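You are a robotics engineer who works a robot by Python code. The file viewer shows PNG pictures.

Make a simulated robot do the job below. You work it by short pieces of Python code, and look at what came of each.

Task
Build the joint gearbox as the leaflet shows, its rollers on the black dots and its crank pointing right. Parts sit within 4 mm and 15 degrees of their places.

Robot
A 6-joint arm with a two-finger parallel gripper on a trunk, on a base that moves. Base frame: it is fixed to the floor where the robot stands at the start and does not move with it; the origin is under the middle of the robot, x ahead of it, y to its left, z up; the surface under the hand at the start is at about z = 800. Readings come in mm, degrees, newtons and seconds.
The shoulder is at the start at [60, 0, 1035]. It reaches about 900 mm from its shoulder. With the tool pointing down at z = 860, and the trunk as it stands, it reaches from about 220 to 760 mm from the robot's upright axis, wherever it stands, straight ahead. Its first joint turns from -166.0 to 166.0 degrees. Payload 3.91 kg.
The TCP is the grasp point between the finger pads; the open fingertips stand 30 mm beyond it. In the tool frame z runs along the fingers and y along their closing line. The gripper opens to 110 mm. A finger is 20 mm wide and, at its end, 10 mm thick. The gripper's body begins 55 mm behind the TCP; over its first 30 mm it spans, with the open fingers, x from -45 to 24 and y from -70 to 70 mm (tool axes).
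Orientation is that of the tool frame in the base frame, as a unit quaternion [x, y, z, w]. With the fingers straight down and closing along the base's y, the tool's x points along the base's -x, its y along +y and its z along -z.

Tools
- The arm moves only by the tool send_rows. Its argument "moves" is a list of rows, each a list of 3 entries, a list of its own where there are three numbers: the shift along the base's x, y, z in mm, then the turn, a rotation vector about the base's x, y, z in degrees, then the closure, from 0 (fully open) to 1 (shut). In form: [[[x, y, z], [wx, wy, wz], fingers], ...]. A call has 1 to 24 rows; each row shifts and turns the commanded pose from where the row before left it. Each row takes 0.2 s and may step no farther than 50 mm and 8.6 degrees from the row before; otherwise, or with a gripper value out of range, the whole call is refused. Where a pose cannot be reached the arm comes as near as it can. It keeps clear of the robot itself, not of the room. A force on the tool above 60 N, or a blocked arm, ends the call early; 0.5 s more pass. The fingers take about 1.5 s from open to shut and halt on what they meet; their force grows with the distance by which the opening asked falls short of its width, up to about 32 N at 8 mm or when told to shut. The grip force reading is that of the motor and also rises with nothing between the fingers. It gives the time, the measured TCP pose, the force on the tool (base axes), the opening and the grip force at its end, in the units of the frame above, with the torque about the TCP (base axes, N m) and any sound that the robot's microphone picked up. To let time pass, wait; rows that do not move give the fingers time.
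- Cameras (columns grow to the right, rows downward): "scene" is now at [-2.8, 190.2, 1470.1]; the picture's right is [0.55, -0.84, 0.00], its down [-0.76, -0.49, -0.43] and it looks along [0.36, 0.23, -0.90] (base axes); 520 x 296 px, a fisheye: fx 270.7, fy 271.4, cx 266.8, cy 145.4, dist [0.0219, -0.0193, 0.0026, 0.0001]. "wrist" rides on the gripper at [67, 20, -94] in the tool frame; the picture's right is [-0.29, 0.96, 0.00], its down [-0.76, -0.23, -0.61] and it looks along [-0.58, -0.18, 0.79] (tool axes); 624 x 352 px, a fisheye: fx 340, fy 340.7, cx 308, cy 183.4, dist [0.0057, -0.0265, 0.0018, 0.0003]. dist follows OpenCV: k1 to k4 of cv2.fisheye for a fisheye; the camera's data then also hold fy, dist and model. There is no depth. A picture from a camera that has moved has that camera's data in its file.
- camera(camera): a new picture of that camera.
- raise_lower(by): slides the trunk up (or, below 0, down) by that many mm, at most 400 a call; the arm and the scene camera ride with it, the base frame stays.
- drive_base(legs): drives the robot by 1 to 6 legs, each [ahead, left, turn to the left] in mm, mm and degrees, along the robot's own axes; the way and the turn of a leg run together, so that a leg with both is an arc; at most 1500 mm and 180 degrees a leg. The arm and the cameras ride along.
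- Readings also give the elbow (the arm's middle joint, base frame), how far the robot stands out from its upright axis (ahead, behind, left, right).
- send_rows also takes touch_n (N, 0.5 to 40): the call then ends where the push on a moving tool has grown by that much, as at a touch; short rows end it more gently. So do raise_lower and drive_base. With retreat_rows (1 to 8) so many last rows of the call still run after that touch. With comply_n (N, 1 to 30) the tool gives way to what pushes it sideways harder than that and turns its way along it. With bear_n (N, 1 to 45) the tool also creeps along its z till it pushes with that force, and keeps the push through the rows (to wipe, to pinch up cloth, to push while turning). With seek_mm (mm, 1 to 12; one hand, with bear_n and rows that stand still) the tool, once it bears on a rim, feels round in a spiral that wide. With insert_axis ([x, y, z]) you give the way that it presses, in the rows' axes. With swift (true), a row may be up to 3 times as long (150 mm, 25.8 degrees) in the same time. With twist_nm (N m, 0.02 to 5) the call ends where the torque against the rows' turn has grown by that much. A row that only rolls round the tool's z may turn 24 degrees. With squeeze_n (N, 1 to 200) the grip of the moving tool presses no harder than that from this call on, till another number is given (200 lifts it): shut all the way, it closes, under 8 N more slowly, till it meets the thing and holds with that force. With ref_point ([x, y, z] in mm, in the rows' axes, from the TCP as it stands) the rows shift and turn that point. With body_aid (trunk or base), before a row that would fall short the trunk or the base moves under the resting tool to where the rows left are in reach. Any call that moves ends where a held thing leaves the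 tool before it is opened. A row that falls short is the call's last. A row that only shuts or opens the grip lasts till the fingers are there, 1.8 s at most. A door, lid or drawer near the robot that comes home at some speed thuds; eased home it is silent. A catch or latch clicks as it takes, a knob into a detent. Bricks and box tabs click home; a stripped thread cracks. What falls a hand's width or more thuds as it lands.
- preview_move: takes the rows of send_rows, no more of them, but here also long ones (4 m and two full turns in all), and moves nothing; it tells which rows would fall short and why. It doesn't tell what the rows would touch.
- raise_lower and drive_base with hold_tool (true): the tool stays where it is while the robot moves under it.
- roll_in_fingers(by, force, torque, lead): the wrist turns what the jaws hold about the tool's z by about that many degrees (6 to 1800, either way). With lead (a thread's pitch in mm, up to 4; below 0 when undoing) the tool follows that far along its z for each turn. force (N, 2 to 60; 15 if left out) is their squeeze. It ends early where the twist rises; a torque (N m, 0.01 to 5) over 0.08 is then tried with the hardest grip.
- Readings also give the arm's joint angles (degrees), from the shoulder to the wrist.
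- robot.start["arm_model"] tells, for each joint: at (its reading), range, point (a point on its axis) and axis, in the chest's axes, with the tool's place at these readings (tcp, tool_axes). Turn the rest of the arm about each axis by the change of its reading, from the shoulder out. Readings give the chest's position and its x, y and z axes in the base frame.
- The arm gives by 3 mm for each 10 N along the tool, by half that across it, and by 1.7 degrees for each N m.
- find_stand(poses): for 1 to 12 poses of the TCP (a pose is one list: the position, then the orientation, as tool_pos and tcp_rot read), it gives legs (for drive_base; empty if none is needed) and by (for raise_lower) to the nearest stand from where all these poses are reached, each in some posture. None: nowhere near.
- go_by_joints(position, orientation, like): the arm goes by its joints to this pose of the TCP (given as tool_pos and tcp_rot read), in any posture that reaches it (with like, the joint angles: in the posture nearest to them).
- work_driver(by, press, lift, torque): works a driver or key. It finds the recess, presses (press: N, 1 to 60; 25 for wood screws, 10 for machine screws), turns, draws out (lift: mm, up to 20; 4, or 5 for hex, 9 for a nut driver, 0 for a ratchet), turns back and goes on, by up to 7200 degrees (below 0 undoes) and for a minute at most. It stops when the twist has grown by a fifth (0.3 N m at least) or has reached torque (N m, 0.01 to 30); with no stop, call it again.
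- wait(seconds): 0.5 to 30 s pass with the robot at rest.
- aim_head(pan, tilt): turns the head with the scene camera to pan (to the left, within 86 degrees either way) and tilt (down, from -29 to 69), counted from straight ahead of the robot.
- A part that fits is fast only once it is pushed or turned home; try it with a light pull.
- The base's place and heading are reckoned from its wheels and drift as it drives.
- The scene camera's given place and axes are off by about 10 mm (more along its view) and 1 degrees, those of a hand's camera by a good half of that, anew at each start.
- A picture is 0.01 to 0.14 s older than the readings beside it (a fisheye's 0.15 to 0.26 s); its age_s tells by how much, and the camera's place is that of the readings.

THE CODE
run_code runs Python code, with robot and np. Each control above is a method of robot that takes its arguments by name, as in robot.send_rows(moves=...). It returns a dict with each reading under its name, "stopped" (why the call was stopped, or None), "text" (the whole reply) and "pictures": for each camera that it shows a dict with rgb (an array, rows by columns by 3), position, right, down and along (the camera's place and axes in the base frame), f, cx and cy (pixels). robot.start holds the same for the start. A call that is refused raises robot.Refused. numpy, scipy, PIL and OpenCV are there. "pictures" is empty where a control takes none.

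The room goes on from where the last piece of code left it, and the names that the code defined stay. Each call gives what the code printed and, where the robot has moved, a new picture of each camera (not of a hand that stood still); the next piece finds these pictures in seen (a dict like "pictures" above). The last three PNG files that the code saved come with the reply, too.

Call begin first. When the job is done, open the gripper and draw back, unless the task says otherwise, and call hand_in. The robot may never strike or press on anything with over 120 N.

Request:
begin()

```text
The code runs in /workdir/runs/start0.
clock: 0.0
tool_pos: [379.8, -115.7, 1146.2]
tcp_rot: [0.0, 1.0, 0.0, 0.0]
contact_force: [0.3, -0.8, 0.7]
torque: [0.01, 0.0, 0.0]
grip_width: 110.1
finger_force: 0.0
joint angles: [19.8, 5.7, 0.0, 87.4, 0.0, 86.9, -19.7]
elbow: [67.5, -2.7, 1401.8]
trunk travel left (down, up): [-475.0, 115.0]
robot x, y, heading: [-2.3, -2.1, -0.2]
stands out: [430.0, 296.0, 296.0, 296.0]
chest position: [-0.2, 0.3, 1035.4]
chest axes: [[1.0, 0.0, -0.0002], [0.0, 1.0, -0.0003], [0.0002, 0.0003, 1.0]]
head pan, tilt: [33.1, 64.5]
at 0 s; pictures: scene, wrist
```

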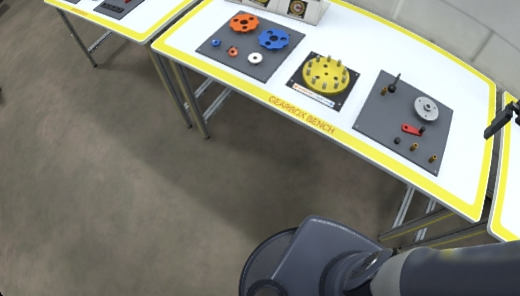

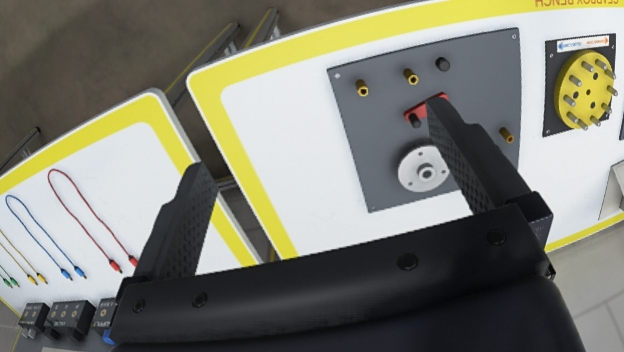

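```python
import json
print({k:v for k,v in robot.start.items() if k not in('pictures','text')})
for k,p in robot.start['pictures'].items():
    print(k,{a:b for a,b in p.items() if a!='rgb'})
r=robot.aim_head(pan=15,tilt=42)
print(r['text'])
```

```text
{'stopped': None, 'clock': 0.0, 'tool_pos': [379.8, -115.7, 1146.2], 'tcp_rot': [0.0, 1.0, 0.0, 0.0], 'contact_force': [0.3, -0.8, 0.7], 'torque': [0.01, 0.0, 0.0], 'grip_width': 110.1, 'finger_force': 0.0, 'joint angles': [19.8, 5.7, 0.0, 87.4, 0.0, 86.9, -19.7], 'elbow': [67.5, -2.7, 1401.8], 'trunk travel left (down, up)': [-475.0, 115.0], 'robot x, y, heading': [-2.3, -2.1, -0.2], 'stands out': [430.0, 296.0, 296.0, 296.0], 'chest position': [-0.2, 0.3, 1035.4], 'chest axes': [[1.0, 0.0, -0.0002], [0.0, 1.0, -0.0003], [0.0002, 0.0003, 1.0]], 'head pan, tilt': [33.1, 64.5], 'arm_model': {'at': [19.79, 5.75, 0.0, 87.36, -0.01, 86.88, -19.74], 'range': [[-164.0, 164.0], [-84.0, 118.0], [0.0, 0.0], [2.0, 152.0], [-164.0, 164.0], [-115.0, 115.0], [-172.0, 172.0]], 'point': [[59.8, -0.2, -165.5], [59.8, -0.3, 0.2], [70.0, -4.0, 108.8], [65.9, -2.6, 365.3], [165.4, -38.4, 329.6], [380.1, -115.6, 317.2], [380.1, -115.6, 247.2]], 'axis': [[0.0002, 0.0003, -1.0], [0.3385, 0.941, 0.0003], [0.0, 0.0, 0.0], [0.3385, 0.941, 0.0003], [0.9396, -0.338, -0.0542], [0.3385, 0.941, 0.0002], [0.0003, 0.0001, -1.0]], 'slides': [False, False, False, False, False, False, False], 'tcp': [380.1, -115.6, 112.2], 'tool_axes': [[-1.0, 0.0007, -0.0003], [0.0007, 1.0, 0.0001], [0.0003, 0.0001, -1.0]]}}
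scene {'position': array([  -2.8,  190.2, 1470.1]), 'right': array([ 5.458e-01, -8.379e-01,  1.000e-04]), 'down': array([-0.7562, -0.4926, -0.4306]), 'along': array([ 0.3609,  0.2349, -0.9025]), 'f': 270.7, 'cx': 266.8, 'cy': 145.4, 'fy': 271.4, 'dist': array([ 0.0219, -0.0193,  0.0026,  0.0001]), 'model': 'fisheye', 'age_s': 0.211}
wrist {'position': array([ 314.9,  -94.1, 1238.3]), 'right': array([ 2.906e-01,  9.569e-01, -1.000e-04]), 'down': array([ 0.7597, -0.2307,  0.6079]), 'along': array([ 0.5816, -0.1768, -0.794 ]), 'f': 340.0, 'cx': 308.0, 'cy': 183.4, 'fy': 340.7, 'dist': array([ 0.0057, -0.0265,  0.0018,  0.0003]), 'model': 'fisheye', 'age_s': 0.226}
clock: 1.3
tool_pos: [379.8, -115.7, 1146.2]
tcp_rot: [0.0, 1.0, 0.0, 0.0]
contact_force: [0.0, 0.3, 0.9]
torque: [0.02, -0.02, 0.0]
grip_width: 110.1
finger_force: 0.1
joint angles: [19.8, 5.7, 0.0, 87.4, 0.0, 86.9, -19.7]
elbow: [67.5, -2.7, 1401.8]
trunk travel left (down, up): [-475.0, 115.0]
robot x, y, heading: [-2.3, -2.1, -0.2]
stands out: [430.0, 296.0, 296.0, 296.0]
chest position: [-0.2, 0.3, 1035.4]
chest axes: [[1.0, 0.0, -0.0002], [0.0, 1.0, -0.0003], [0.0002, 0.0003, 1.0]]
head pan, tilt: [15.1, 42.0]
at 1 s; pictures: scene, wrist
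```

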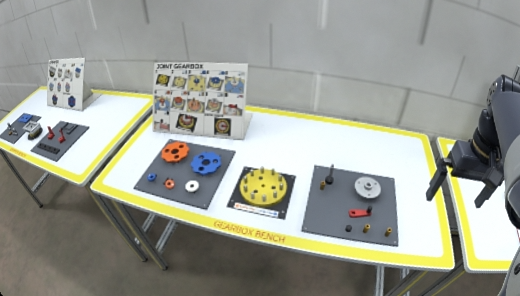

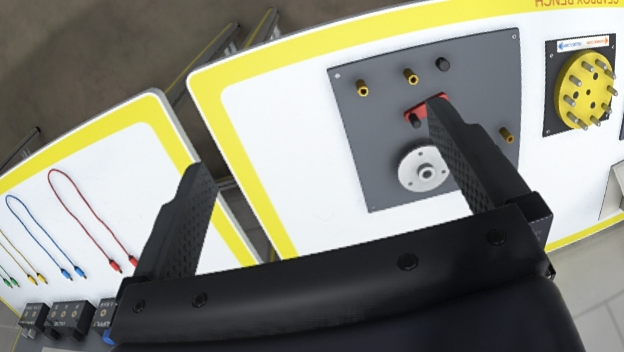

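```python
import cv2, os
from PIL import Image
from scipy.spatial.transform import Rotation as R
def ray(p,u,v):
    K=np.array([[p['f'],0,p['cx']],[0,p['fy'],p['cy']],[0,0,1.]])
    x=(u-p['cx'])/p['f']; y=(v-p['cy'])/p['fy']
    td=np.hypot(x,y); k=p['dist']; t=td
    for i in range(20):
        t=td/(1+k[0]*t**2+k[1]*t**4+k[2]*t**6+k[3]*t**8)
    s=np.sin(t)/td if td>1e-9 else 1
    d=x*s*np.array(p['right'])+y*s*np.array(p['down'])+np.cos(t)*np.array(p['along'])
    return d/np.linalg.norm(d)
def hit(p,u,v,z=800):
    d=ray(p,u,v); o=np.array(p['position']); return o+d*(z-o[2])/d[2]
def proj(p,P):
    P=np.atleast_2d(np.array(P,float))-np.array(p['position'])
    x=P@np.array(p['right']);y=P@np.array(p['down']);z=P@np.array(p['along'])
    r=np.hypot(x,y); t=np.arctan2(r,z); k=p['dist']
    td=t*(1+k[0]*t**2+k[1]*t**4+k[2]*t**6+k[3]*t**8)
    s=td/np.maximum(r,1e-9)
    return np.stack([p['cx']+p['f']*x*s,p['cy']+p['fy']*y*s],1)
def save(p,name,box=None,s=3):
    im=p['rgb'] if isinstance(p,dict) else p
    if box: im=im[box[1]:box[3],box[0]:box[2]]
    im=cv2.resize(im,None,fx=s,fy=s,interpolation=cv2.INTER_CUBIC)
    Image.fromarray(im).save(name)
p=seen['scene']
for n,(u,v) in dict(base=(263,188),orange=(175,152),blue=(206,163),leafL=(153,132),leafR=(243,139),tabFL=(90,187),tabFR=(455,272),tabBR=(432,134),crank=(360,212),plate=(367,187),frontmid=(250,246)).items():
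    print(n,hit(p,u,v).round())
save(p,'a.png',(130,50,420,260),4)
```

```text
base [578. 338. 800.]
orange [654. 718. 800.]
blue [634. 572. 800.]
leafL [740. 883. 800.]
leafR [797. 483. 800.]
tabFL [384. 967. 800.]
tabFR [ 382. -318.  800.]
tabBR [1063. -342.  800.]
crank [557.  11. 800.]
plate [668. -10. 800.]
frontmid [362. 316. 800.]
at 1 s; pictures: a.png
```

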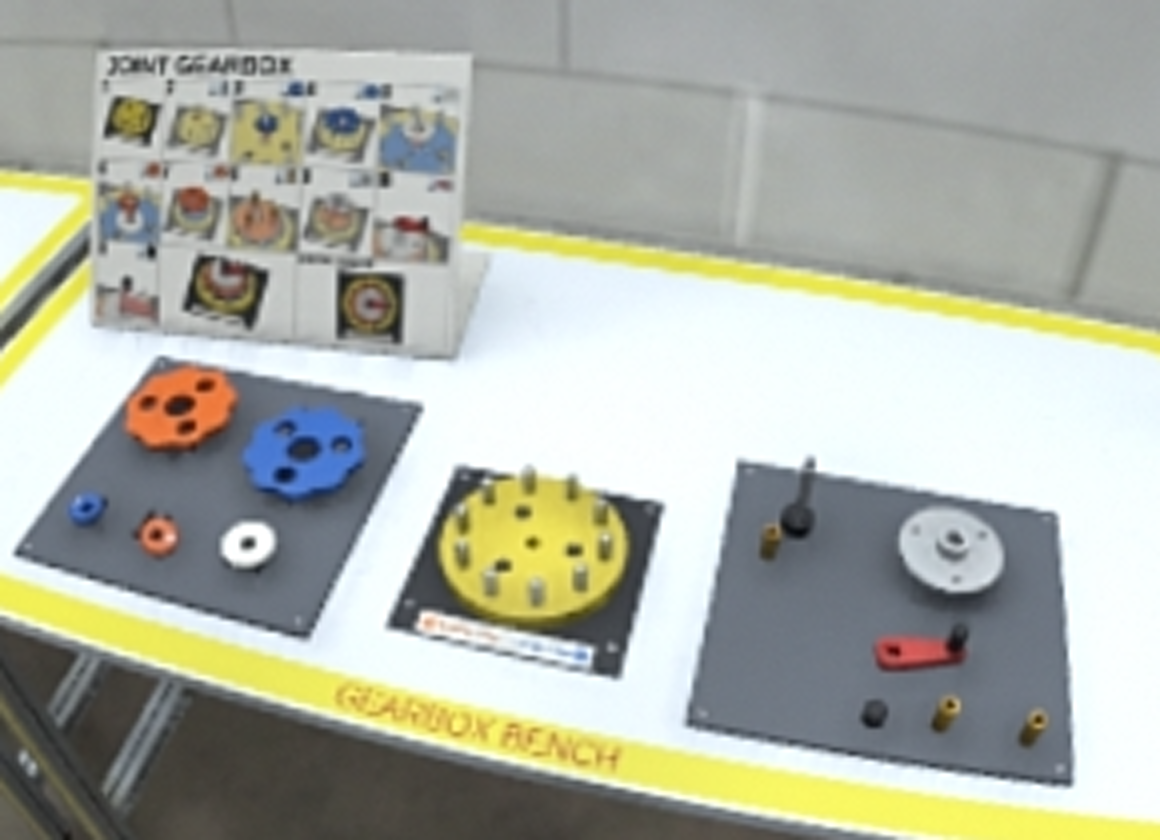

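```python
r=robot.drive_base(legs=[[0,330,0]])
print(r['text'])
r=robot.aim_head(pan=5,tilt=50)
```

```text
clock: 3.7
tool_pos: [378.9, 214.7, 1146.7]
tcp_rot: [0.0, 1.0, 0.0, 0.0]
contact_force: [-0.3, 0.6, 0.2]
torque: [0.01, -0.01, -0.01]
grip_width: 110.1
finger_force: 0.1
joint angles: [19.8, 5.8, 0.0, 87.4, 0.0, 86.9, -19.7]
elbow: [65.7, 326.2, 1400.4]
trunk travel left (down, up): [-475.0, 115.0]
robot x, y, heading: [0.8, 327.0, 0.1]
stands out: [430.0, 296.0, 296.0, 296.0]
chest position: [-1.5, 329.7, 1034.6]
chest axes: [[1.0, 0.0004, -0.0002], [-0.0004, 1.0, -0.0003], [0.0002, 0.0003, 1.0]]
head pan, tilt: [15.1, 42.0]
at 5 s; pictures: scene, wrist
```

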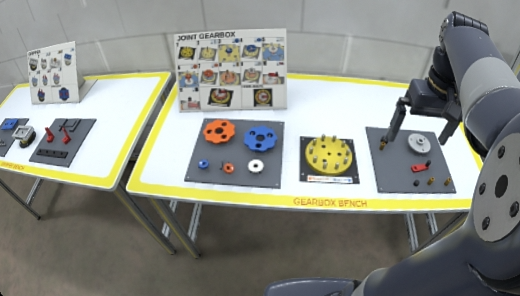

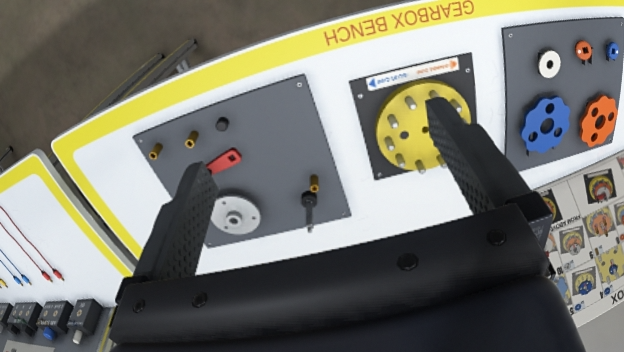

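```python
def tri(obs):
    A=np.zeros((3,3));b=np.zeros(3)
    for p,u,v in obs:
        d=ray(p,u,v);o=np.array(p['position']);M=np.eye(3)-np.outer(d,d);A+=M;b+=M@o
    X=np.linalg.solve(A,b)
    return X,[np.round(proj(p,X)[0]-[u,v],1).tolist() for p,u,v in obs]
p0=p; p1=seen['scene']
save(p1,'a.png',(160,15,460,215),4)
for n,a,b in [('TL',(153.5,62.5),(175,33)),('TR',(248,63),(286.5,28)),('BL',(153,131.5),(180,112)),('BR',(244,139.5),(287,109)),('base',(263,185.7),(329,155))]:
    print(n,*tri([(p0,*a),(p1,*b)]))
print({a:b for a,b in p1.items() if a!='rgb'})
```

```text
TL [ 880.34577004  900.77775689 1065.43326992] [[-0.0, -0.3], [0.0, 0.3]]
TR [ 943.91764546  499.17804394 1059.33210598] [[-0.0, 0.4], [-0.0, -0.4]]
BL [754.75850537 897.76079314 787.14994623] [[-0.0, 0.2], [0.0, -0.2]]
BR [799.48358106 480.11495067 792.56991826] [[-0.1, 0.7], [0.0, -0.7]]
base [570.57070718 336.61169737 816.09799265] [[-0.2, 1.0], [0.1, -1.1]]
{'position': array([  25.3,  489.9, 1489.8]), 'right': array([ 8.770e-02, -9.961e-01,  2.000e-04]), 'down': array([-0.763 , -0.0674, -0.6429]), 'along': array([ 0.6404,  0.0562, -0.766 ]), 'f': 270.7, 'cx': 266.8, 'cy': 145.4, 'fy': 271.4, 'dist': array([ 0.0219, -0.0193,  0.0026,  0.0001]), 'model': 'fisheye', 'age_s': 0.233}
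at 5 s; pictures: a.png
```

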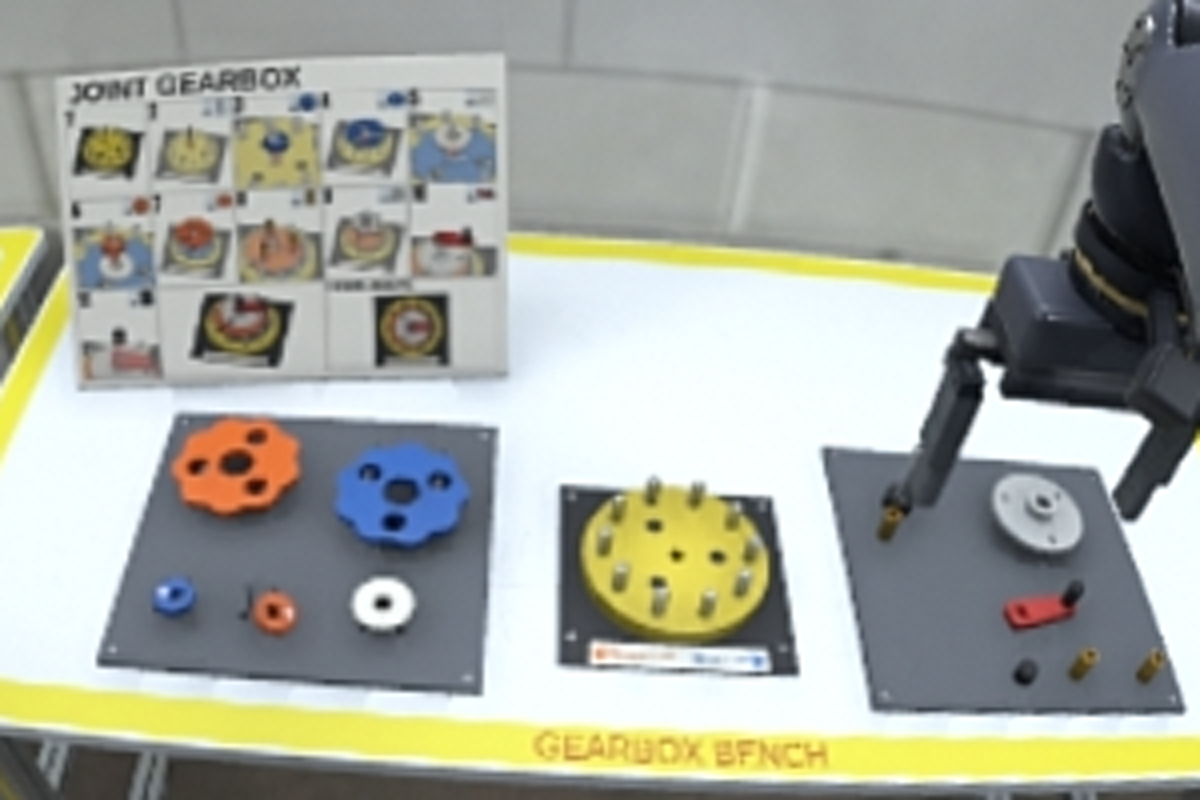

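```python
R0=R.from_quat([0,1,0,0])
S={'r':None,'grip':0.0}
def upd(r):
    S['r']=r; return r
def state():
    return upd(robot.wait(seconds=0.5))
def pose():
    r=S['r']; return np.array(r['tool_pos'],float),R.from_quat(r['tcp_rot'])
def ori(yaw=0,pitch=0):
    return R.from_euler('z',yaw,degrees=True)*R.from_euler('y',-pitch,degrees=True)*R0
def brief(r):
    P=np.array(r['tool_pos']);Q=R.from_quat(r['tcp_rot'])*R0.inv()
    print('pos',P,'zyx',Q.as_euler('ZYX',degrees=True).round(2),'F',r['contact_force'],'T',r['torque'],'w',r['grip_width'],'gf',r['finger_force'],'stop',r['stopped'],'t',r['clock'])
def rows_to(P,Q=None,step=40,astep=7,grip=None):
    p,q=pose()
    if Q is None: Q=q
    d=np.array(P,float)-p; w=(Q*q.inv()).as_rotvec(degrees=True)
    n=int(max(1,np.ceil(np.linalg.norm(d)/step),np.ceil(np.linalg.norm(w)/astep)))
    g=S['grip'] if grip is None else grip
    return [[(d/n).tolist(),(w/n).tolist(),g] for i in range(n)]
def goto(P,Q=None,step=40,astep=7,quiet=False,**kw):
    rows=rows_to(P,Q,step,astep)
    for i in range(0,len(rows),24):
        r=upd(robot.send_rows(moves=rows[i:i+24],**kw))
        if r['stopped']: break
    if not quiet: brief(r)
    return r
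camP=np.array([67,20,-94.]); 
w=seen['wrist']; state(); p_,q_=pose()
camM=q_.inv().as_matrix()@np.stack([w['right'],w['down'],w['along']],1)
camP=q_.inv().apply(w['position']-p_)
print(camM,camP)
def look_pose(target,dirv,dist,downv,row=110):
    a=np.array(dirv,float);a/=np.linalg.norm(a)
    dn=np.array(downv,float);dn-=a*(dn@a);dn/=np.linalg.norm(dn)
    rt=np.cross(dn,a)
    t=(183.4-row)/340
    al=a*np.cos(t)+dn*np.sin(t); dd=dn*np.cos(t)-a*np.sin(t)
    M=np.stack([rt,dd,al],1)
    Q=R.from_matrix(M@np.linalg.inv(camM))
    C=np.array(target)-a*dist
    return C-Q.apply(camP),Q
P,Q=look_pose([840,690,930],[0.89,0.13,-0.44],330,[0,0,1])
print(P,Q.as_matrix().round(2))
print(robot.preview_move(moves=rows_to(P,Q))['text'])
```

```text
[[-2.914e-01 -7.585e-01 -5.829e-01]
 [ 9.567e-01 -2.316e-01 -1.768e-01]
 [-9.000e-04 -6.091e-01  7.931e-01]] [ 66.4  21.1 -93.2]
[ 658.31210008  662.53041837 1045.98507939] [[-0.7  -0.36  0.62]
 [-0.4   0.91  0.09]
 [-0.6  -0.18 -0.78]]
every row is in reach
at 5 s; pictures: scene, wrist
```

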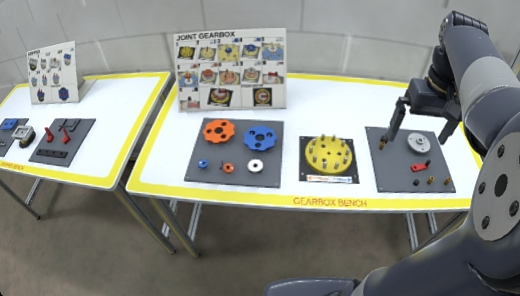

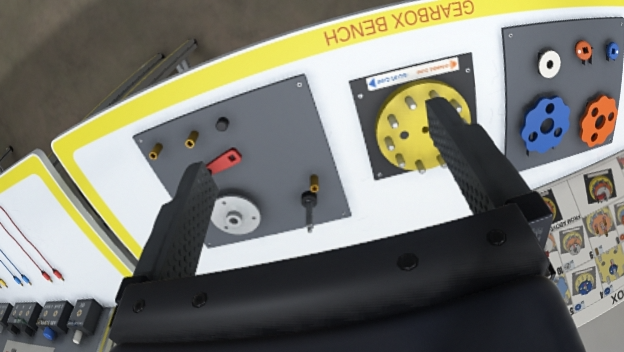

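```python
goto(P,Q)
def cam(n='wrist'):
    r=robot.camera(camera=n); return r['pictures'][n]
def rect(p,C,ex,ey,W,H,s):
    # plane view: centre C, ex right, ey down, W x H mm, s px/mm
    xs=(np.arange(int(W*s))+.5)/s-W/2; ys=(np.arange(int(H*s))+.5)/s-H/2
    X,Y=np.meshgrid(xs,ys)
    Pp=np.array(C,float)+X.reshape(-1,1)*np.array(ex,float)+Y.reshape(-1,1)*np.array(ey,float)
    uv=proj(p,Pp).astype(np.float32).reshape(len(ys),len(xs),2)
    return cv2.remap(p['rgb'],uv[...,0],uv[...,1],cv2.INTER_CUBIC)
LC=np.array([843,690,926.]);lex=np.array([54,-410,0.]);lex/=np.linalg.norm(lex);ley=np.array([-135,-18,-272.]);ley/=np.linalg.norm(ley)
w=cam()
Image.fromarray(rect(w,LC,lex,ley,480,360,2.5)).save('a.png')
```

```text
pos [ 659.4  662.  1043.6] zyx [ 29.77 -36.57 -13.03] F [0.7, 0.6, 0.4] T [0.0, 0.01, -0.04] w 110.1 gf 0.1 stop None t 9.1
at 9 s; pictures: scene, wrist, a.png
```

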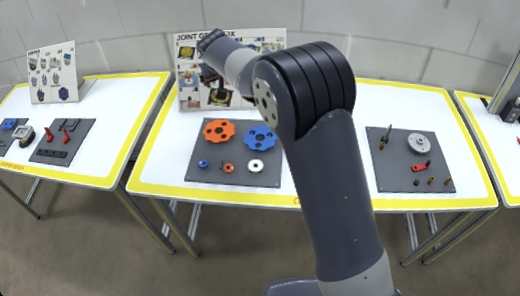

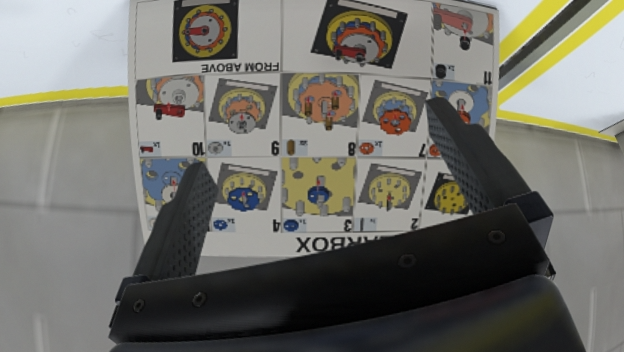

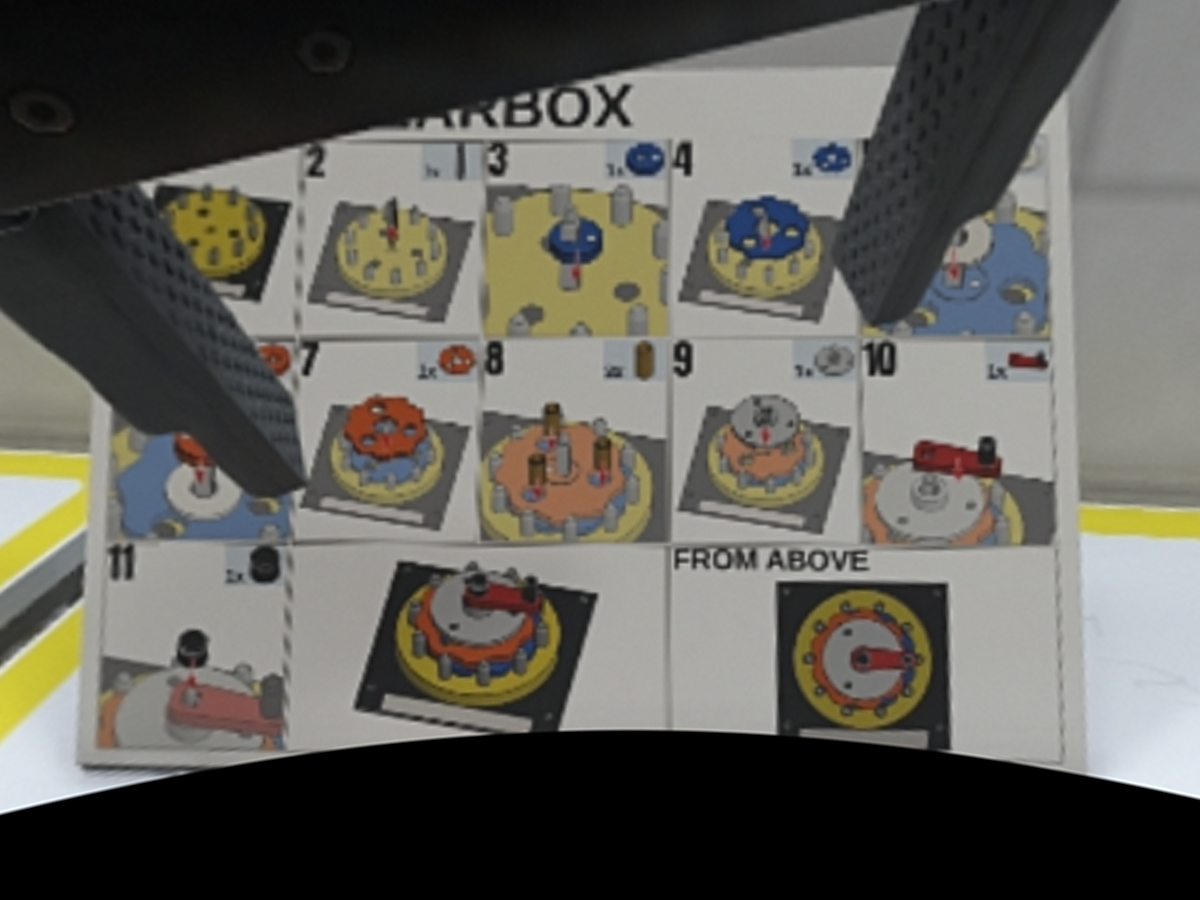

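```python
wl0=w
Ln=np.cross(lex,ley); print(Ln)
def lp(x,y): return LC+lex*x+ley*y
views={'a':(-120,-80),'b':(0,-80),'c':(120,-80),'d':(120,0),'e':(0,0),'f':(-120,0),'g':(-110,80),'h':(100,80)}
for k,(x,y) in views.items():
    P,Q=look_pose(lp(x,y),Ln,210,-ley)
    tips=[(P+Q.apply([a,b,30])-LC)@Ln for a in(-10,10) for b in(-65,65)]
    print(k,P.round(),np.round(tips),robot.preview_move(moves=rows_to(P,Q))['text'])
```

```text
[ 0.88651496  0.11676051 -0.44772503]
a [ 788.  803. 1061.] [-57. -73. -65. -81.] would fall short: row 3, 4, 5 (row 3: joint 3 at its end (1 is at the shoulder); short by 6.0 mm and 0.0 degrees; no clear posture reaches the last pose from here; it does with the base 200.0 mm ahead and 0.0 to the left; with body_aid the robot looks for a place from which the rows are in reach)
b [ 804.  684. 1061.] [-57. -73. -65. -81.] would fall short: row 4 (row 4: joint 3 at its end (1 is at the shoulder); short by 32.0 mm and 0.0 degrees; no clear posture reaches the last pose from here; it does with the base 100.0 mm ahead and 0.0 to the left; it does with the tool turned by [10.0, -28.0, 5.0] degrees about the base axes; with body_aid the robot looks for a place from which the rows are in reach)
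c [ 820.  565. 1061.] [-57. -73. -65. -81.] every row is in reach
d [784. 560. 990.] [-57. -73. -65. -81.] every row is in reach
e [768. 679. 990.] [-57. -73. -65. -81.] every row is in reach
f [753. 798. 990.] [-57. -73. -65. -81.] would fall short: row 4, 5 (row 4: joint 3 at its end (1 is at the shoulder); short by 6.0 mm and 0.0 degrees; no clear posture reaches the last pose from here; it does with the base 71.0 mm ahead and 71.0 to the left; with body_aid the robot looks for a place from which the rows are in reach)
g [719. 784. 918.] [-57. -73. -65. -81.] every row is in reach
h [746. 575. 918.] [-57. -73. -65. -81.] every row is in reach
at 9 s; pictures: scene, wrist
```

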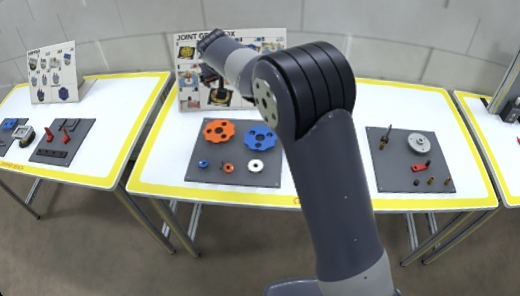

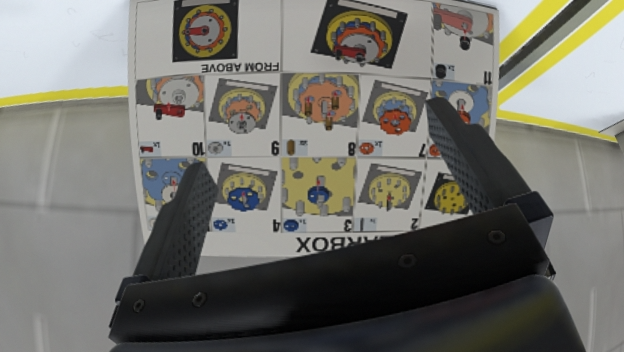

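```python
r=upd(robot.drive_base(legs=[[20,250,0]],hold_tool=True)); brief(r)
LV={}
def view(k,x,y,d=210):
    P,Q=look_pose(lp(x,y),Ln,d,-ley)
    t=robot.preview_move(moves=rows_to(P,Q))['text']
    if 'every row' not in t: print(k,t); return
    goto(P,Q); robot.wait(seconds=0.5); LV[k]=cam()
    Image.fromarray(rect(LV[k],lp(x,y),lex,ley,220,160,5)).save(k+'.png')
view('a',-120,-60);view('b',0,-60);view('c',120,-60)
```

```text
pos [ 658.1  663.9 1044.9] zyx [ 29.73 -36.6  -12.9 ] F [0.2, -0.3, -0.7] T [0.02, 0.03, -0.05] w 110.1 gf 0.1 stop None t 14.6
pos [ 780.7  802.2 1040.5] zyx [ 28.59 -36.1  -13.09] F [1.3, 0.8, 0.0] T [0.03, -0.02, -0.02] w 110.1 gf 0.0 stop None t 16.1
pos [ 796.   683.1 1046.9] zyx [ 28.79 -36.28 -12.84] F [-1.1, -0.2, 0.3] T [0.01, 0.0, 0.03] w 110.1 gf 0.0 stop None t 17.8
pos [ 811.4  563.1 1043.6] zyx [ 28.73 -36.54 -13.27] F [0.2, -0.2, 0.9] T [-0.01, 0.01, 0.0] w 110.1 gf 0.0 stop None t 20.1
at 21 s; pictures: scene, wrist, a.png, b.png, c.png
```

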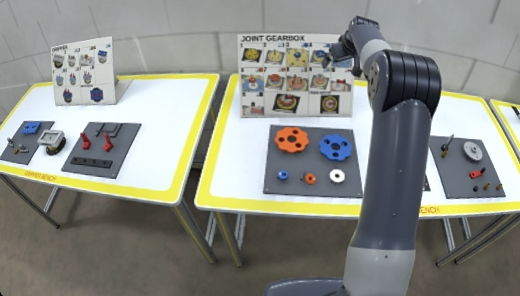

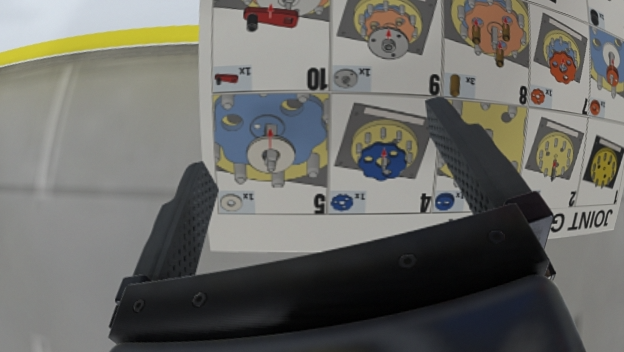

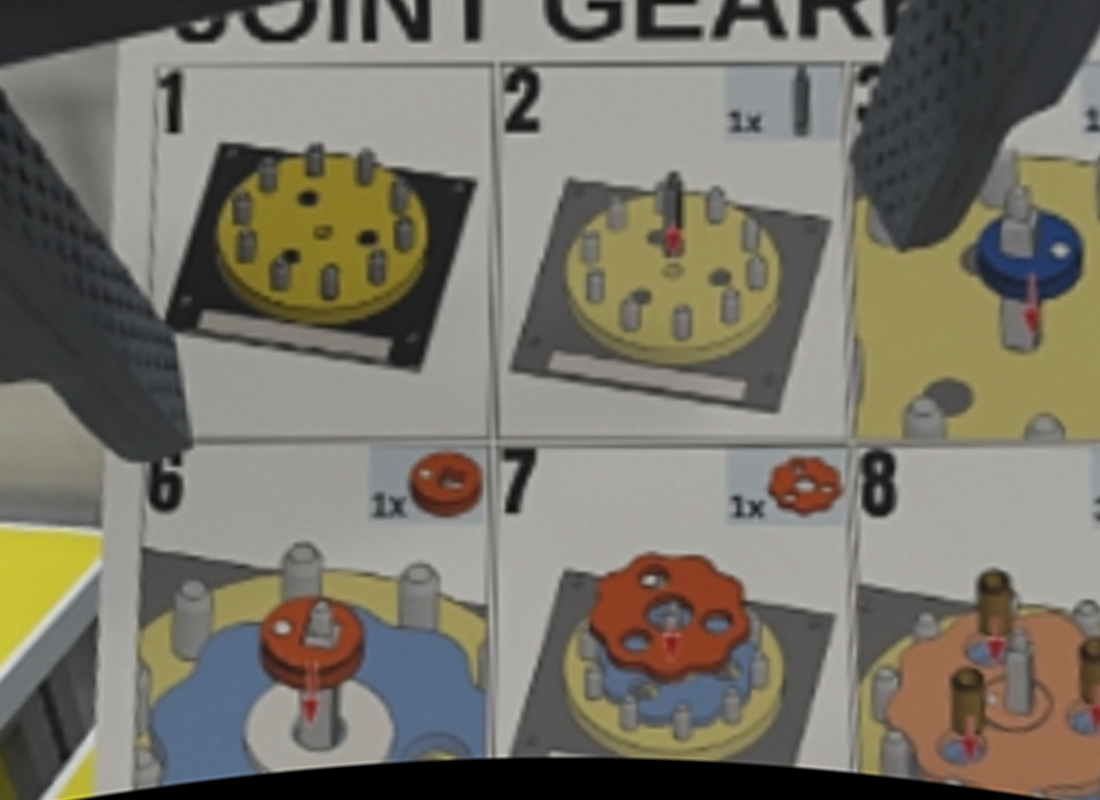

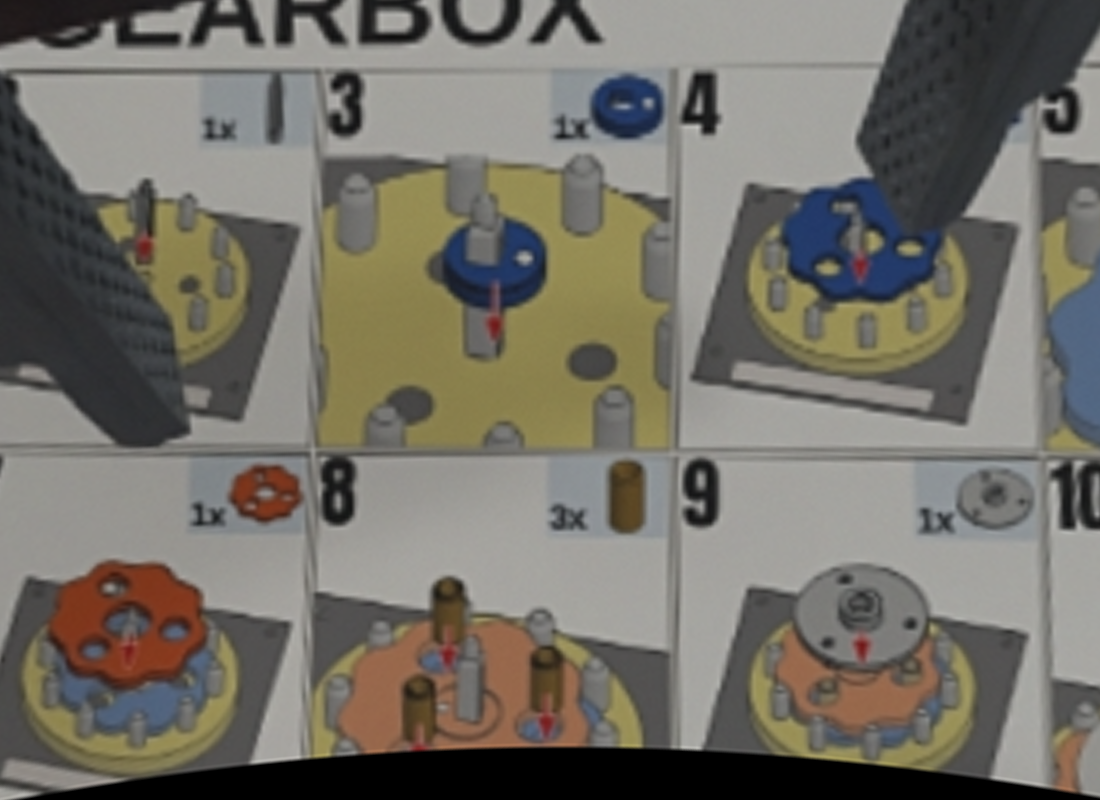

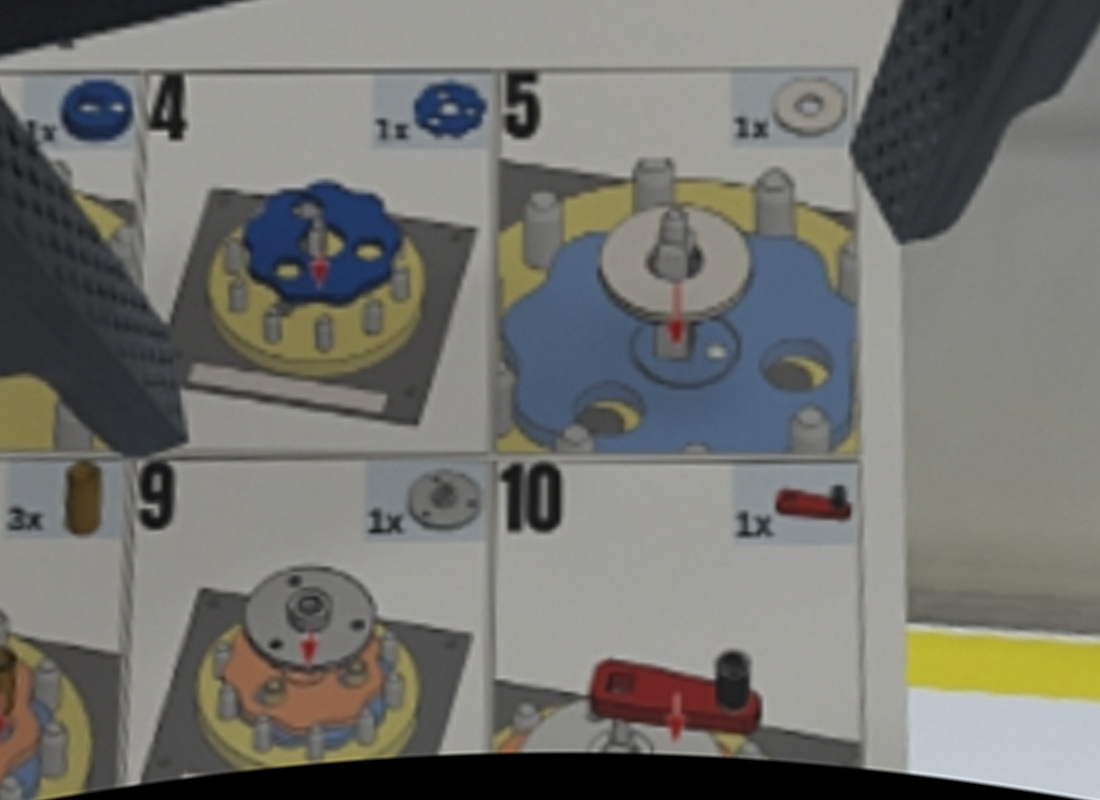

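```python
view('d',110,65);view('e',-10,65);view('f',-120,65)
```

```text
pos [753.4 566.9 932.9] zyx [ 28.62 -36.2  -13.13] F [0.6, 0.3, 0.4] T [-0.02, 0.01, 0.0] w 110.1 gf 0.0 stop None t 21.9
pos [738.4 686.3 929.9] zyx [ 29.13 -35.95 -12.98] F [-0.4, 0.3, 0.1] T [0.04, 0.02, 0.0] w 110.1 gf 0.0 stop None t 23.5
pos [720.7 794.4 931.3] zyx [ 28.27 -36.44 -12.7 ] F [-0.6, 0.0, 0.1] T [0.0, 0.01, 0.0] w 110.1 gf 0.1 stop None t 25.1
at 26 s; pictures: scene, wrist, d.png, e.png, f.png
```

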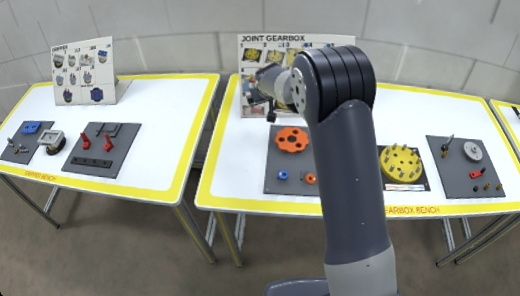

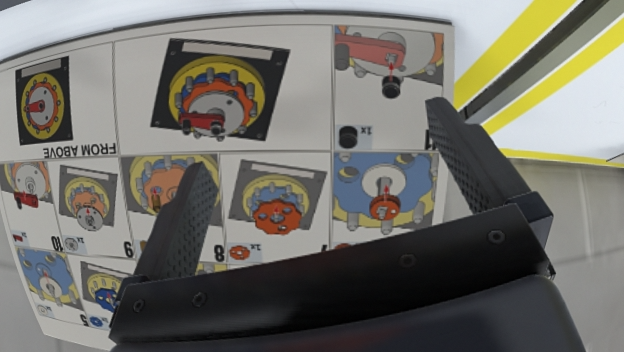

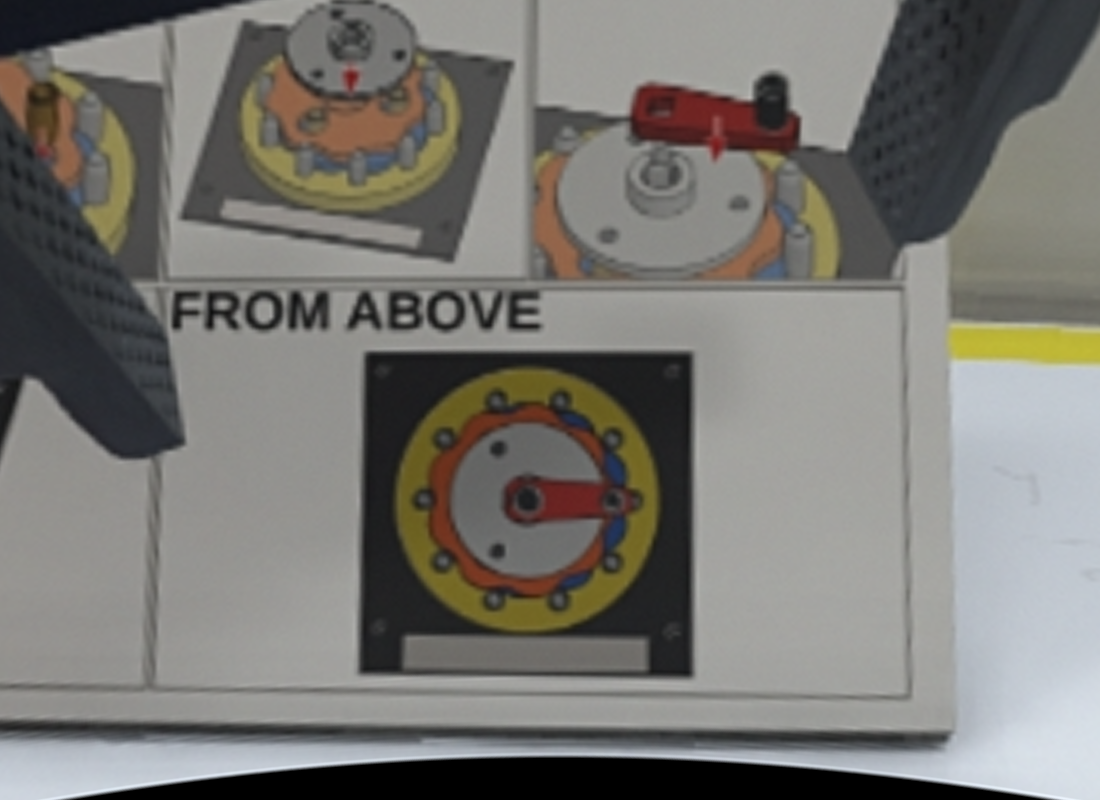

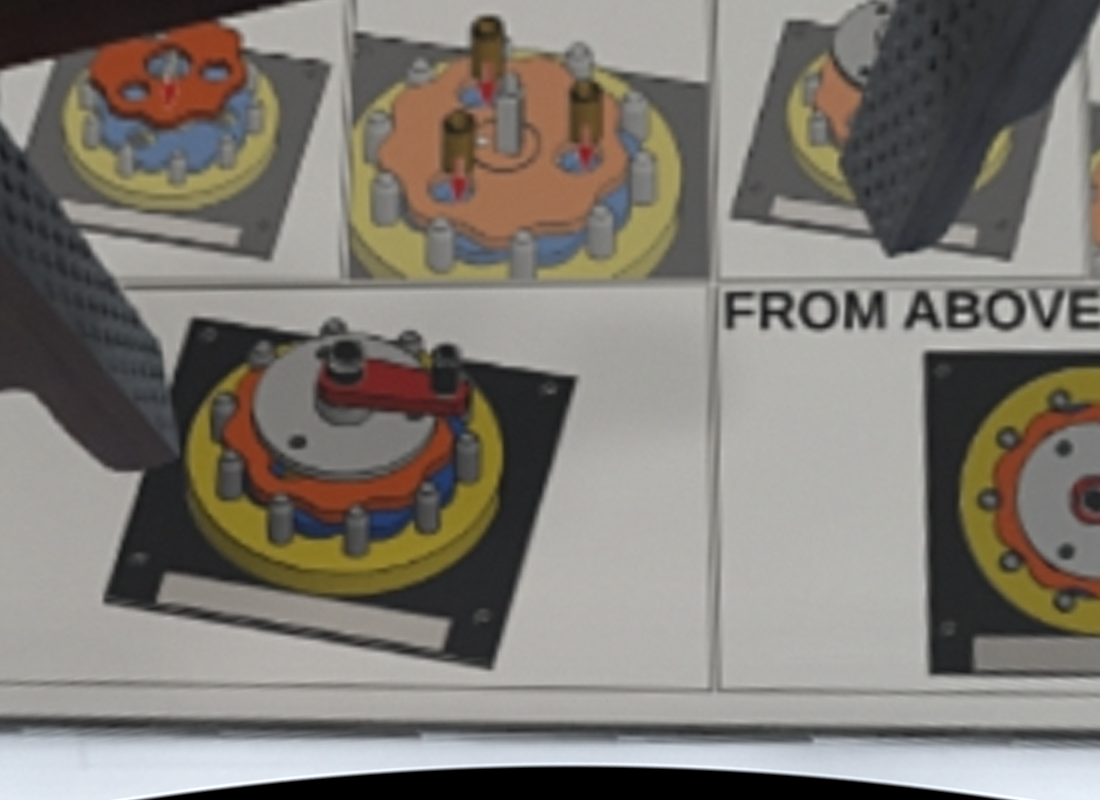

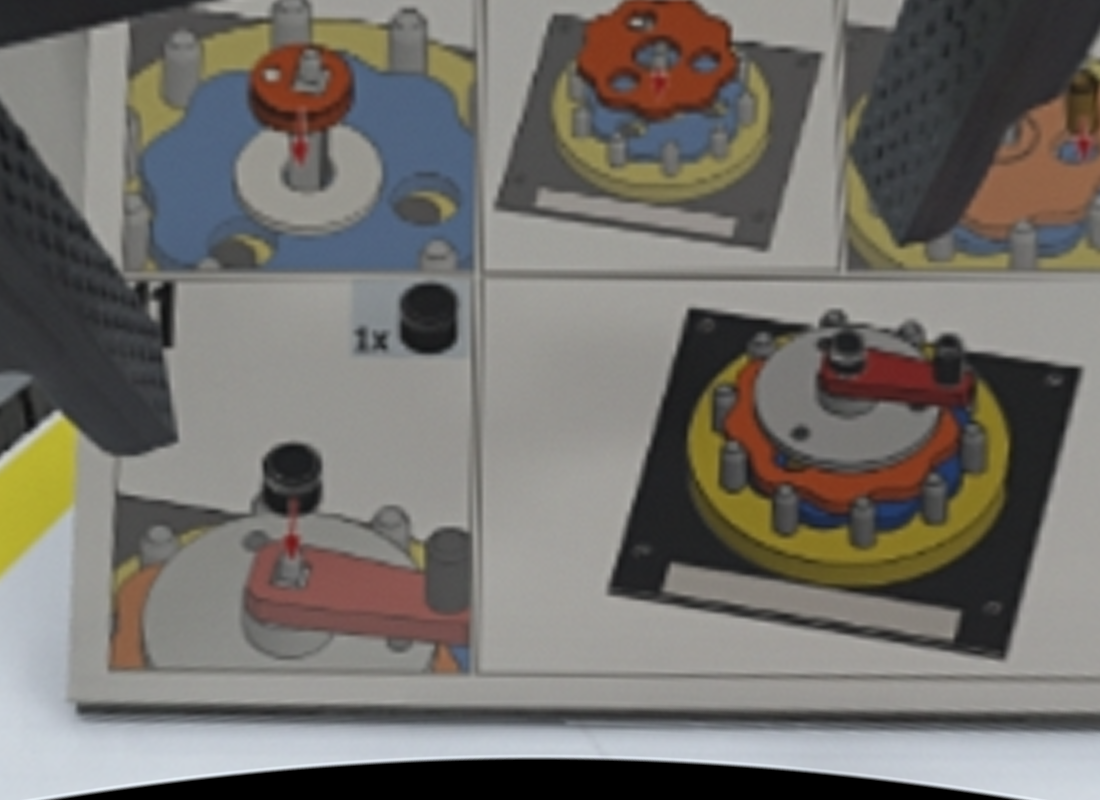

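```python
goto([560,700,1050],ori(0,0))
goto([480,560,1050],ori(0,0))
r=upd(robot.drive_base(legs=[[40,-255,0]])); print(r['text'])
```

```text
pos [ 560.7  698.6 1051.1] zyx [ 0.46 -0.23 -0.  ] F [0.5, -0.2, 0.2] T [0.0, -0.02, 0.0] w 110.1 gf 0.0 stop None t 28.0
pos [ 478.7  561.2 1047.9] zyx [-0.11 -0.11 -0.11] F [-0.5, -0.6, 0.2] T [0.03, 0.0, 0.0] w 110.1 gf 0.1 stop None t 29.6
clock: 31.5
tool_pos: [522.6, 306.6, 1048.9]
tcp_rot: [0.001, 1.0, -0.002, 0.001]
contact_force: [-0.1, -0.5, -0.8]
torque: [0.0, 0.01, 0.02]
grip_width: 110.1
finger_force: 0.0
joint angles: [2.7, 19.3, 0.0, 89.1, 0.0, 71.4, -2.6]
elbow: [210.3, 320.7, 1389.4]
trunk travel left (down, up): [-475.0, 115.0]
robot x, y, heading: [60.9, 324.3, 0.0]
stands out: [507.0, 296.0, 296.0, 296.0]
chest position: [60.1, 324.6, 1035.2]
chest axes: [[1.0, 0.0017, -0.0004], [-0.0017, 1.0, -0.0008], [0.0004, 0.0008, 1.0]]
head pan, tilt: [5.0, 50.0]
at 32 s; pictures: scene, wrist
```

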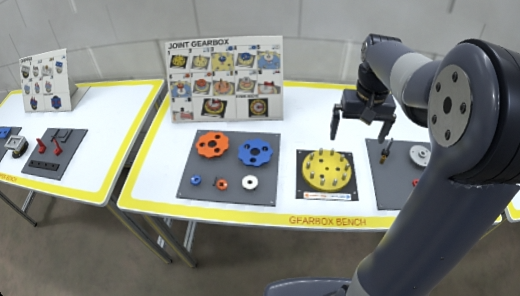

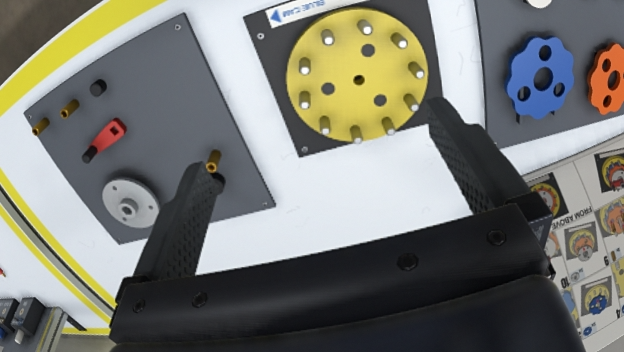

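```python
V={}
def snap(k=None):
    robot.wait(seconds=0.5)
    r=robot.camera(camera='wrist'); p=r['pictures']['wrist']
    if 'tool_pos' in r: upd(r)
    else: state()
    p['tp'],p['tq']=pose()
    if k: V[k]=p
    return p
def top(p,C,W=220,H=None,s=4):
    # seen from above: picture right = -y, picture down = -x
    return rect(p,C,[0,-1,0],[-1,0,0],W,H or W,s)
G=np.array([575,335,820.])
for k,(dx,dy,z,yaw) in dict(g0=(-10,0,960,0),g1=(0,0,920,0),g2=(0,0,940,60),g3=(0,0,940,120),g4=(0,0,940,-60),g5=(0,0,940,-120)).items():
    if k=='g4': goto([G[0],G[1],940],ori(0))
    goto([G[0]+dx,G[1]+dy,z],ori(yaw),astep=8); p=snap(k)
    print((p['tq'].inv().apply(p['position']-p['tp'])).round(2), S['r']['joint angles'])
def mosaic(ims,cols,name):
    h,w_=ims[0].shape[:2]; n=len(ims); rws=(n+cols-1)//cols
    M=np.zeros((rws*h,cols*w_,3),np.uint8)
    for i,im in enumerate(ims): M[i//cols*h:(i//cols+1)*h,i%cols*w_:(i%cols+1)*w_]=im
    Image.fromarray(M).save(name)
mosaic([V['g%d'%i]['rgb'] for i in range(6)],2,'a.png')
mosaic([top(V['g%d'%i],G,s=2) for i in range(6)],3,'b.png')
```

```text
pos [565.1 334.2 959.8] zyx [0. 0. 0.] F [-0.2, -0.1, 0.6] T [0.0, 0.02, 0.02] w 110.1 gf 0.1 stop None t 32.5
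[ 66.91  20.   -93.03] [-1.2, 32.0, 0.0, 88.0, -0.1, 59.8, 1.3]
pos [574.1 334.7 918.6] zyx [0.   0.11 0.34] F [-0.1, 0.2, -0.8] T [0.01, 0.0, 0.02] w 110.1 gf 0.0 stop None t 34.4
[ 66.19  19.09 -93.43] [-1.1, 37.2, 0.0, 88.1, 0.3, 54.8, 1.0]
pos [574.5 334.  940.1] zyx [60.  0.  0.] F [-0.2, 0.1, 0.5] T [0.03, 0.0, -0.03] w 110.1 gf 0.1 stop None t 37.4
[ 67.12  17.79 -93.8 ] [-1.1, 35.2, 0.0, 86.9, 0.0, 57.9, -58.7]
pos [576.3 335.1 941.7] zyx [120.51  -0.14   0.21] F [0.3, 0.1, 0.2] T [-0.04, 0.01, -0.03] w 110.1 gf 0.1 stop None t 40.3
[ 68.89  19.95 -92.3 ] [-1.0, 35.4, 0.0, 86.4, 0.2, 58.3, -119.2]
pos [574.4 333.4 938.8] zyx [0.   0.23 0.  ] F [0.3, -0.7, 0.8] T [-0.03, 0.04, 0.0] w 110.1 gf 0.0 stop None t 45.2
pos [576.3 335.8 941.4] zyx [-60.     0.08  -0.31] F [0.7, 0.2, -0.2] T [-0.01, -0.02, 0.01] w 110.1 gf 0.1 stop None t 47.1
[ 67.03  19.45 -93.  ] [-1.2, 35.4, 0.0, 86.4, 0.0, 58.4, 61.2]
pos [572.9 335.4 940. ] zyx [-1.2041e+02 -7.0000e-02  3.6000e-01] F [-0.2, -1.0, -0.3] T [0.0, 0.0, -0.01] w 110.1 gf 0.1 stop None t 50.1
[ 67.91  18.45 -93.94] [-1.2, 35.1, 0.0, 87.3, -0.3, 57.4, 121.7]
at 51 s; pictures: scene, wrist, a.png, b.png
```

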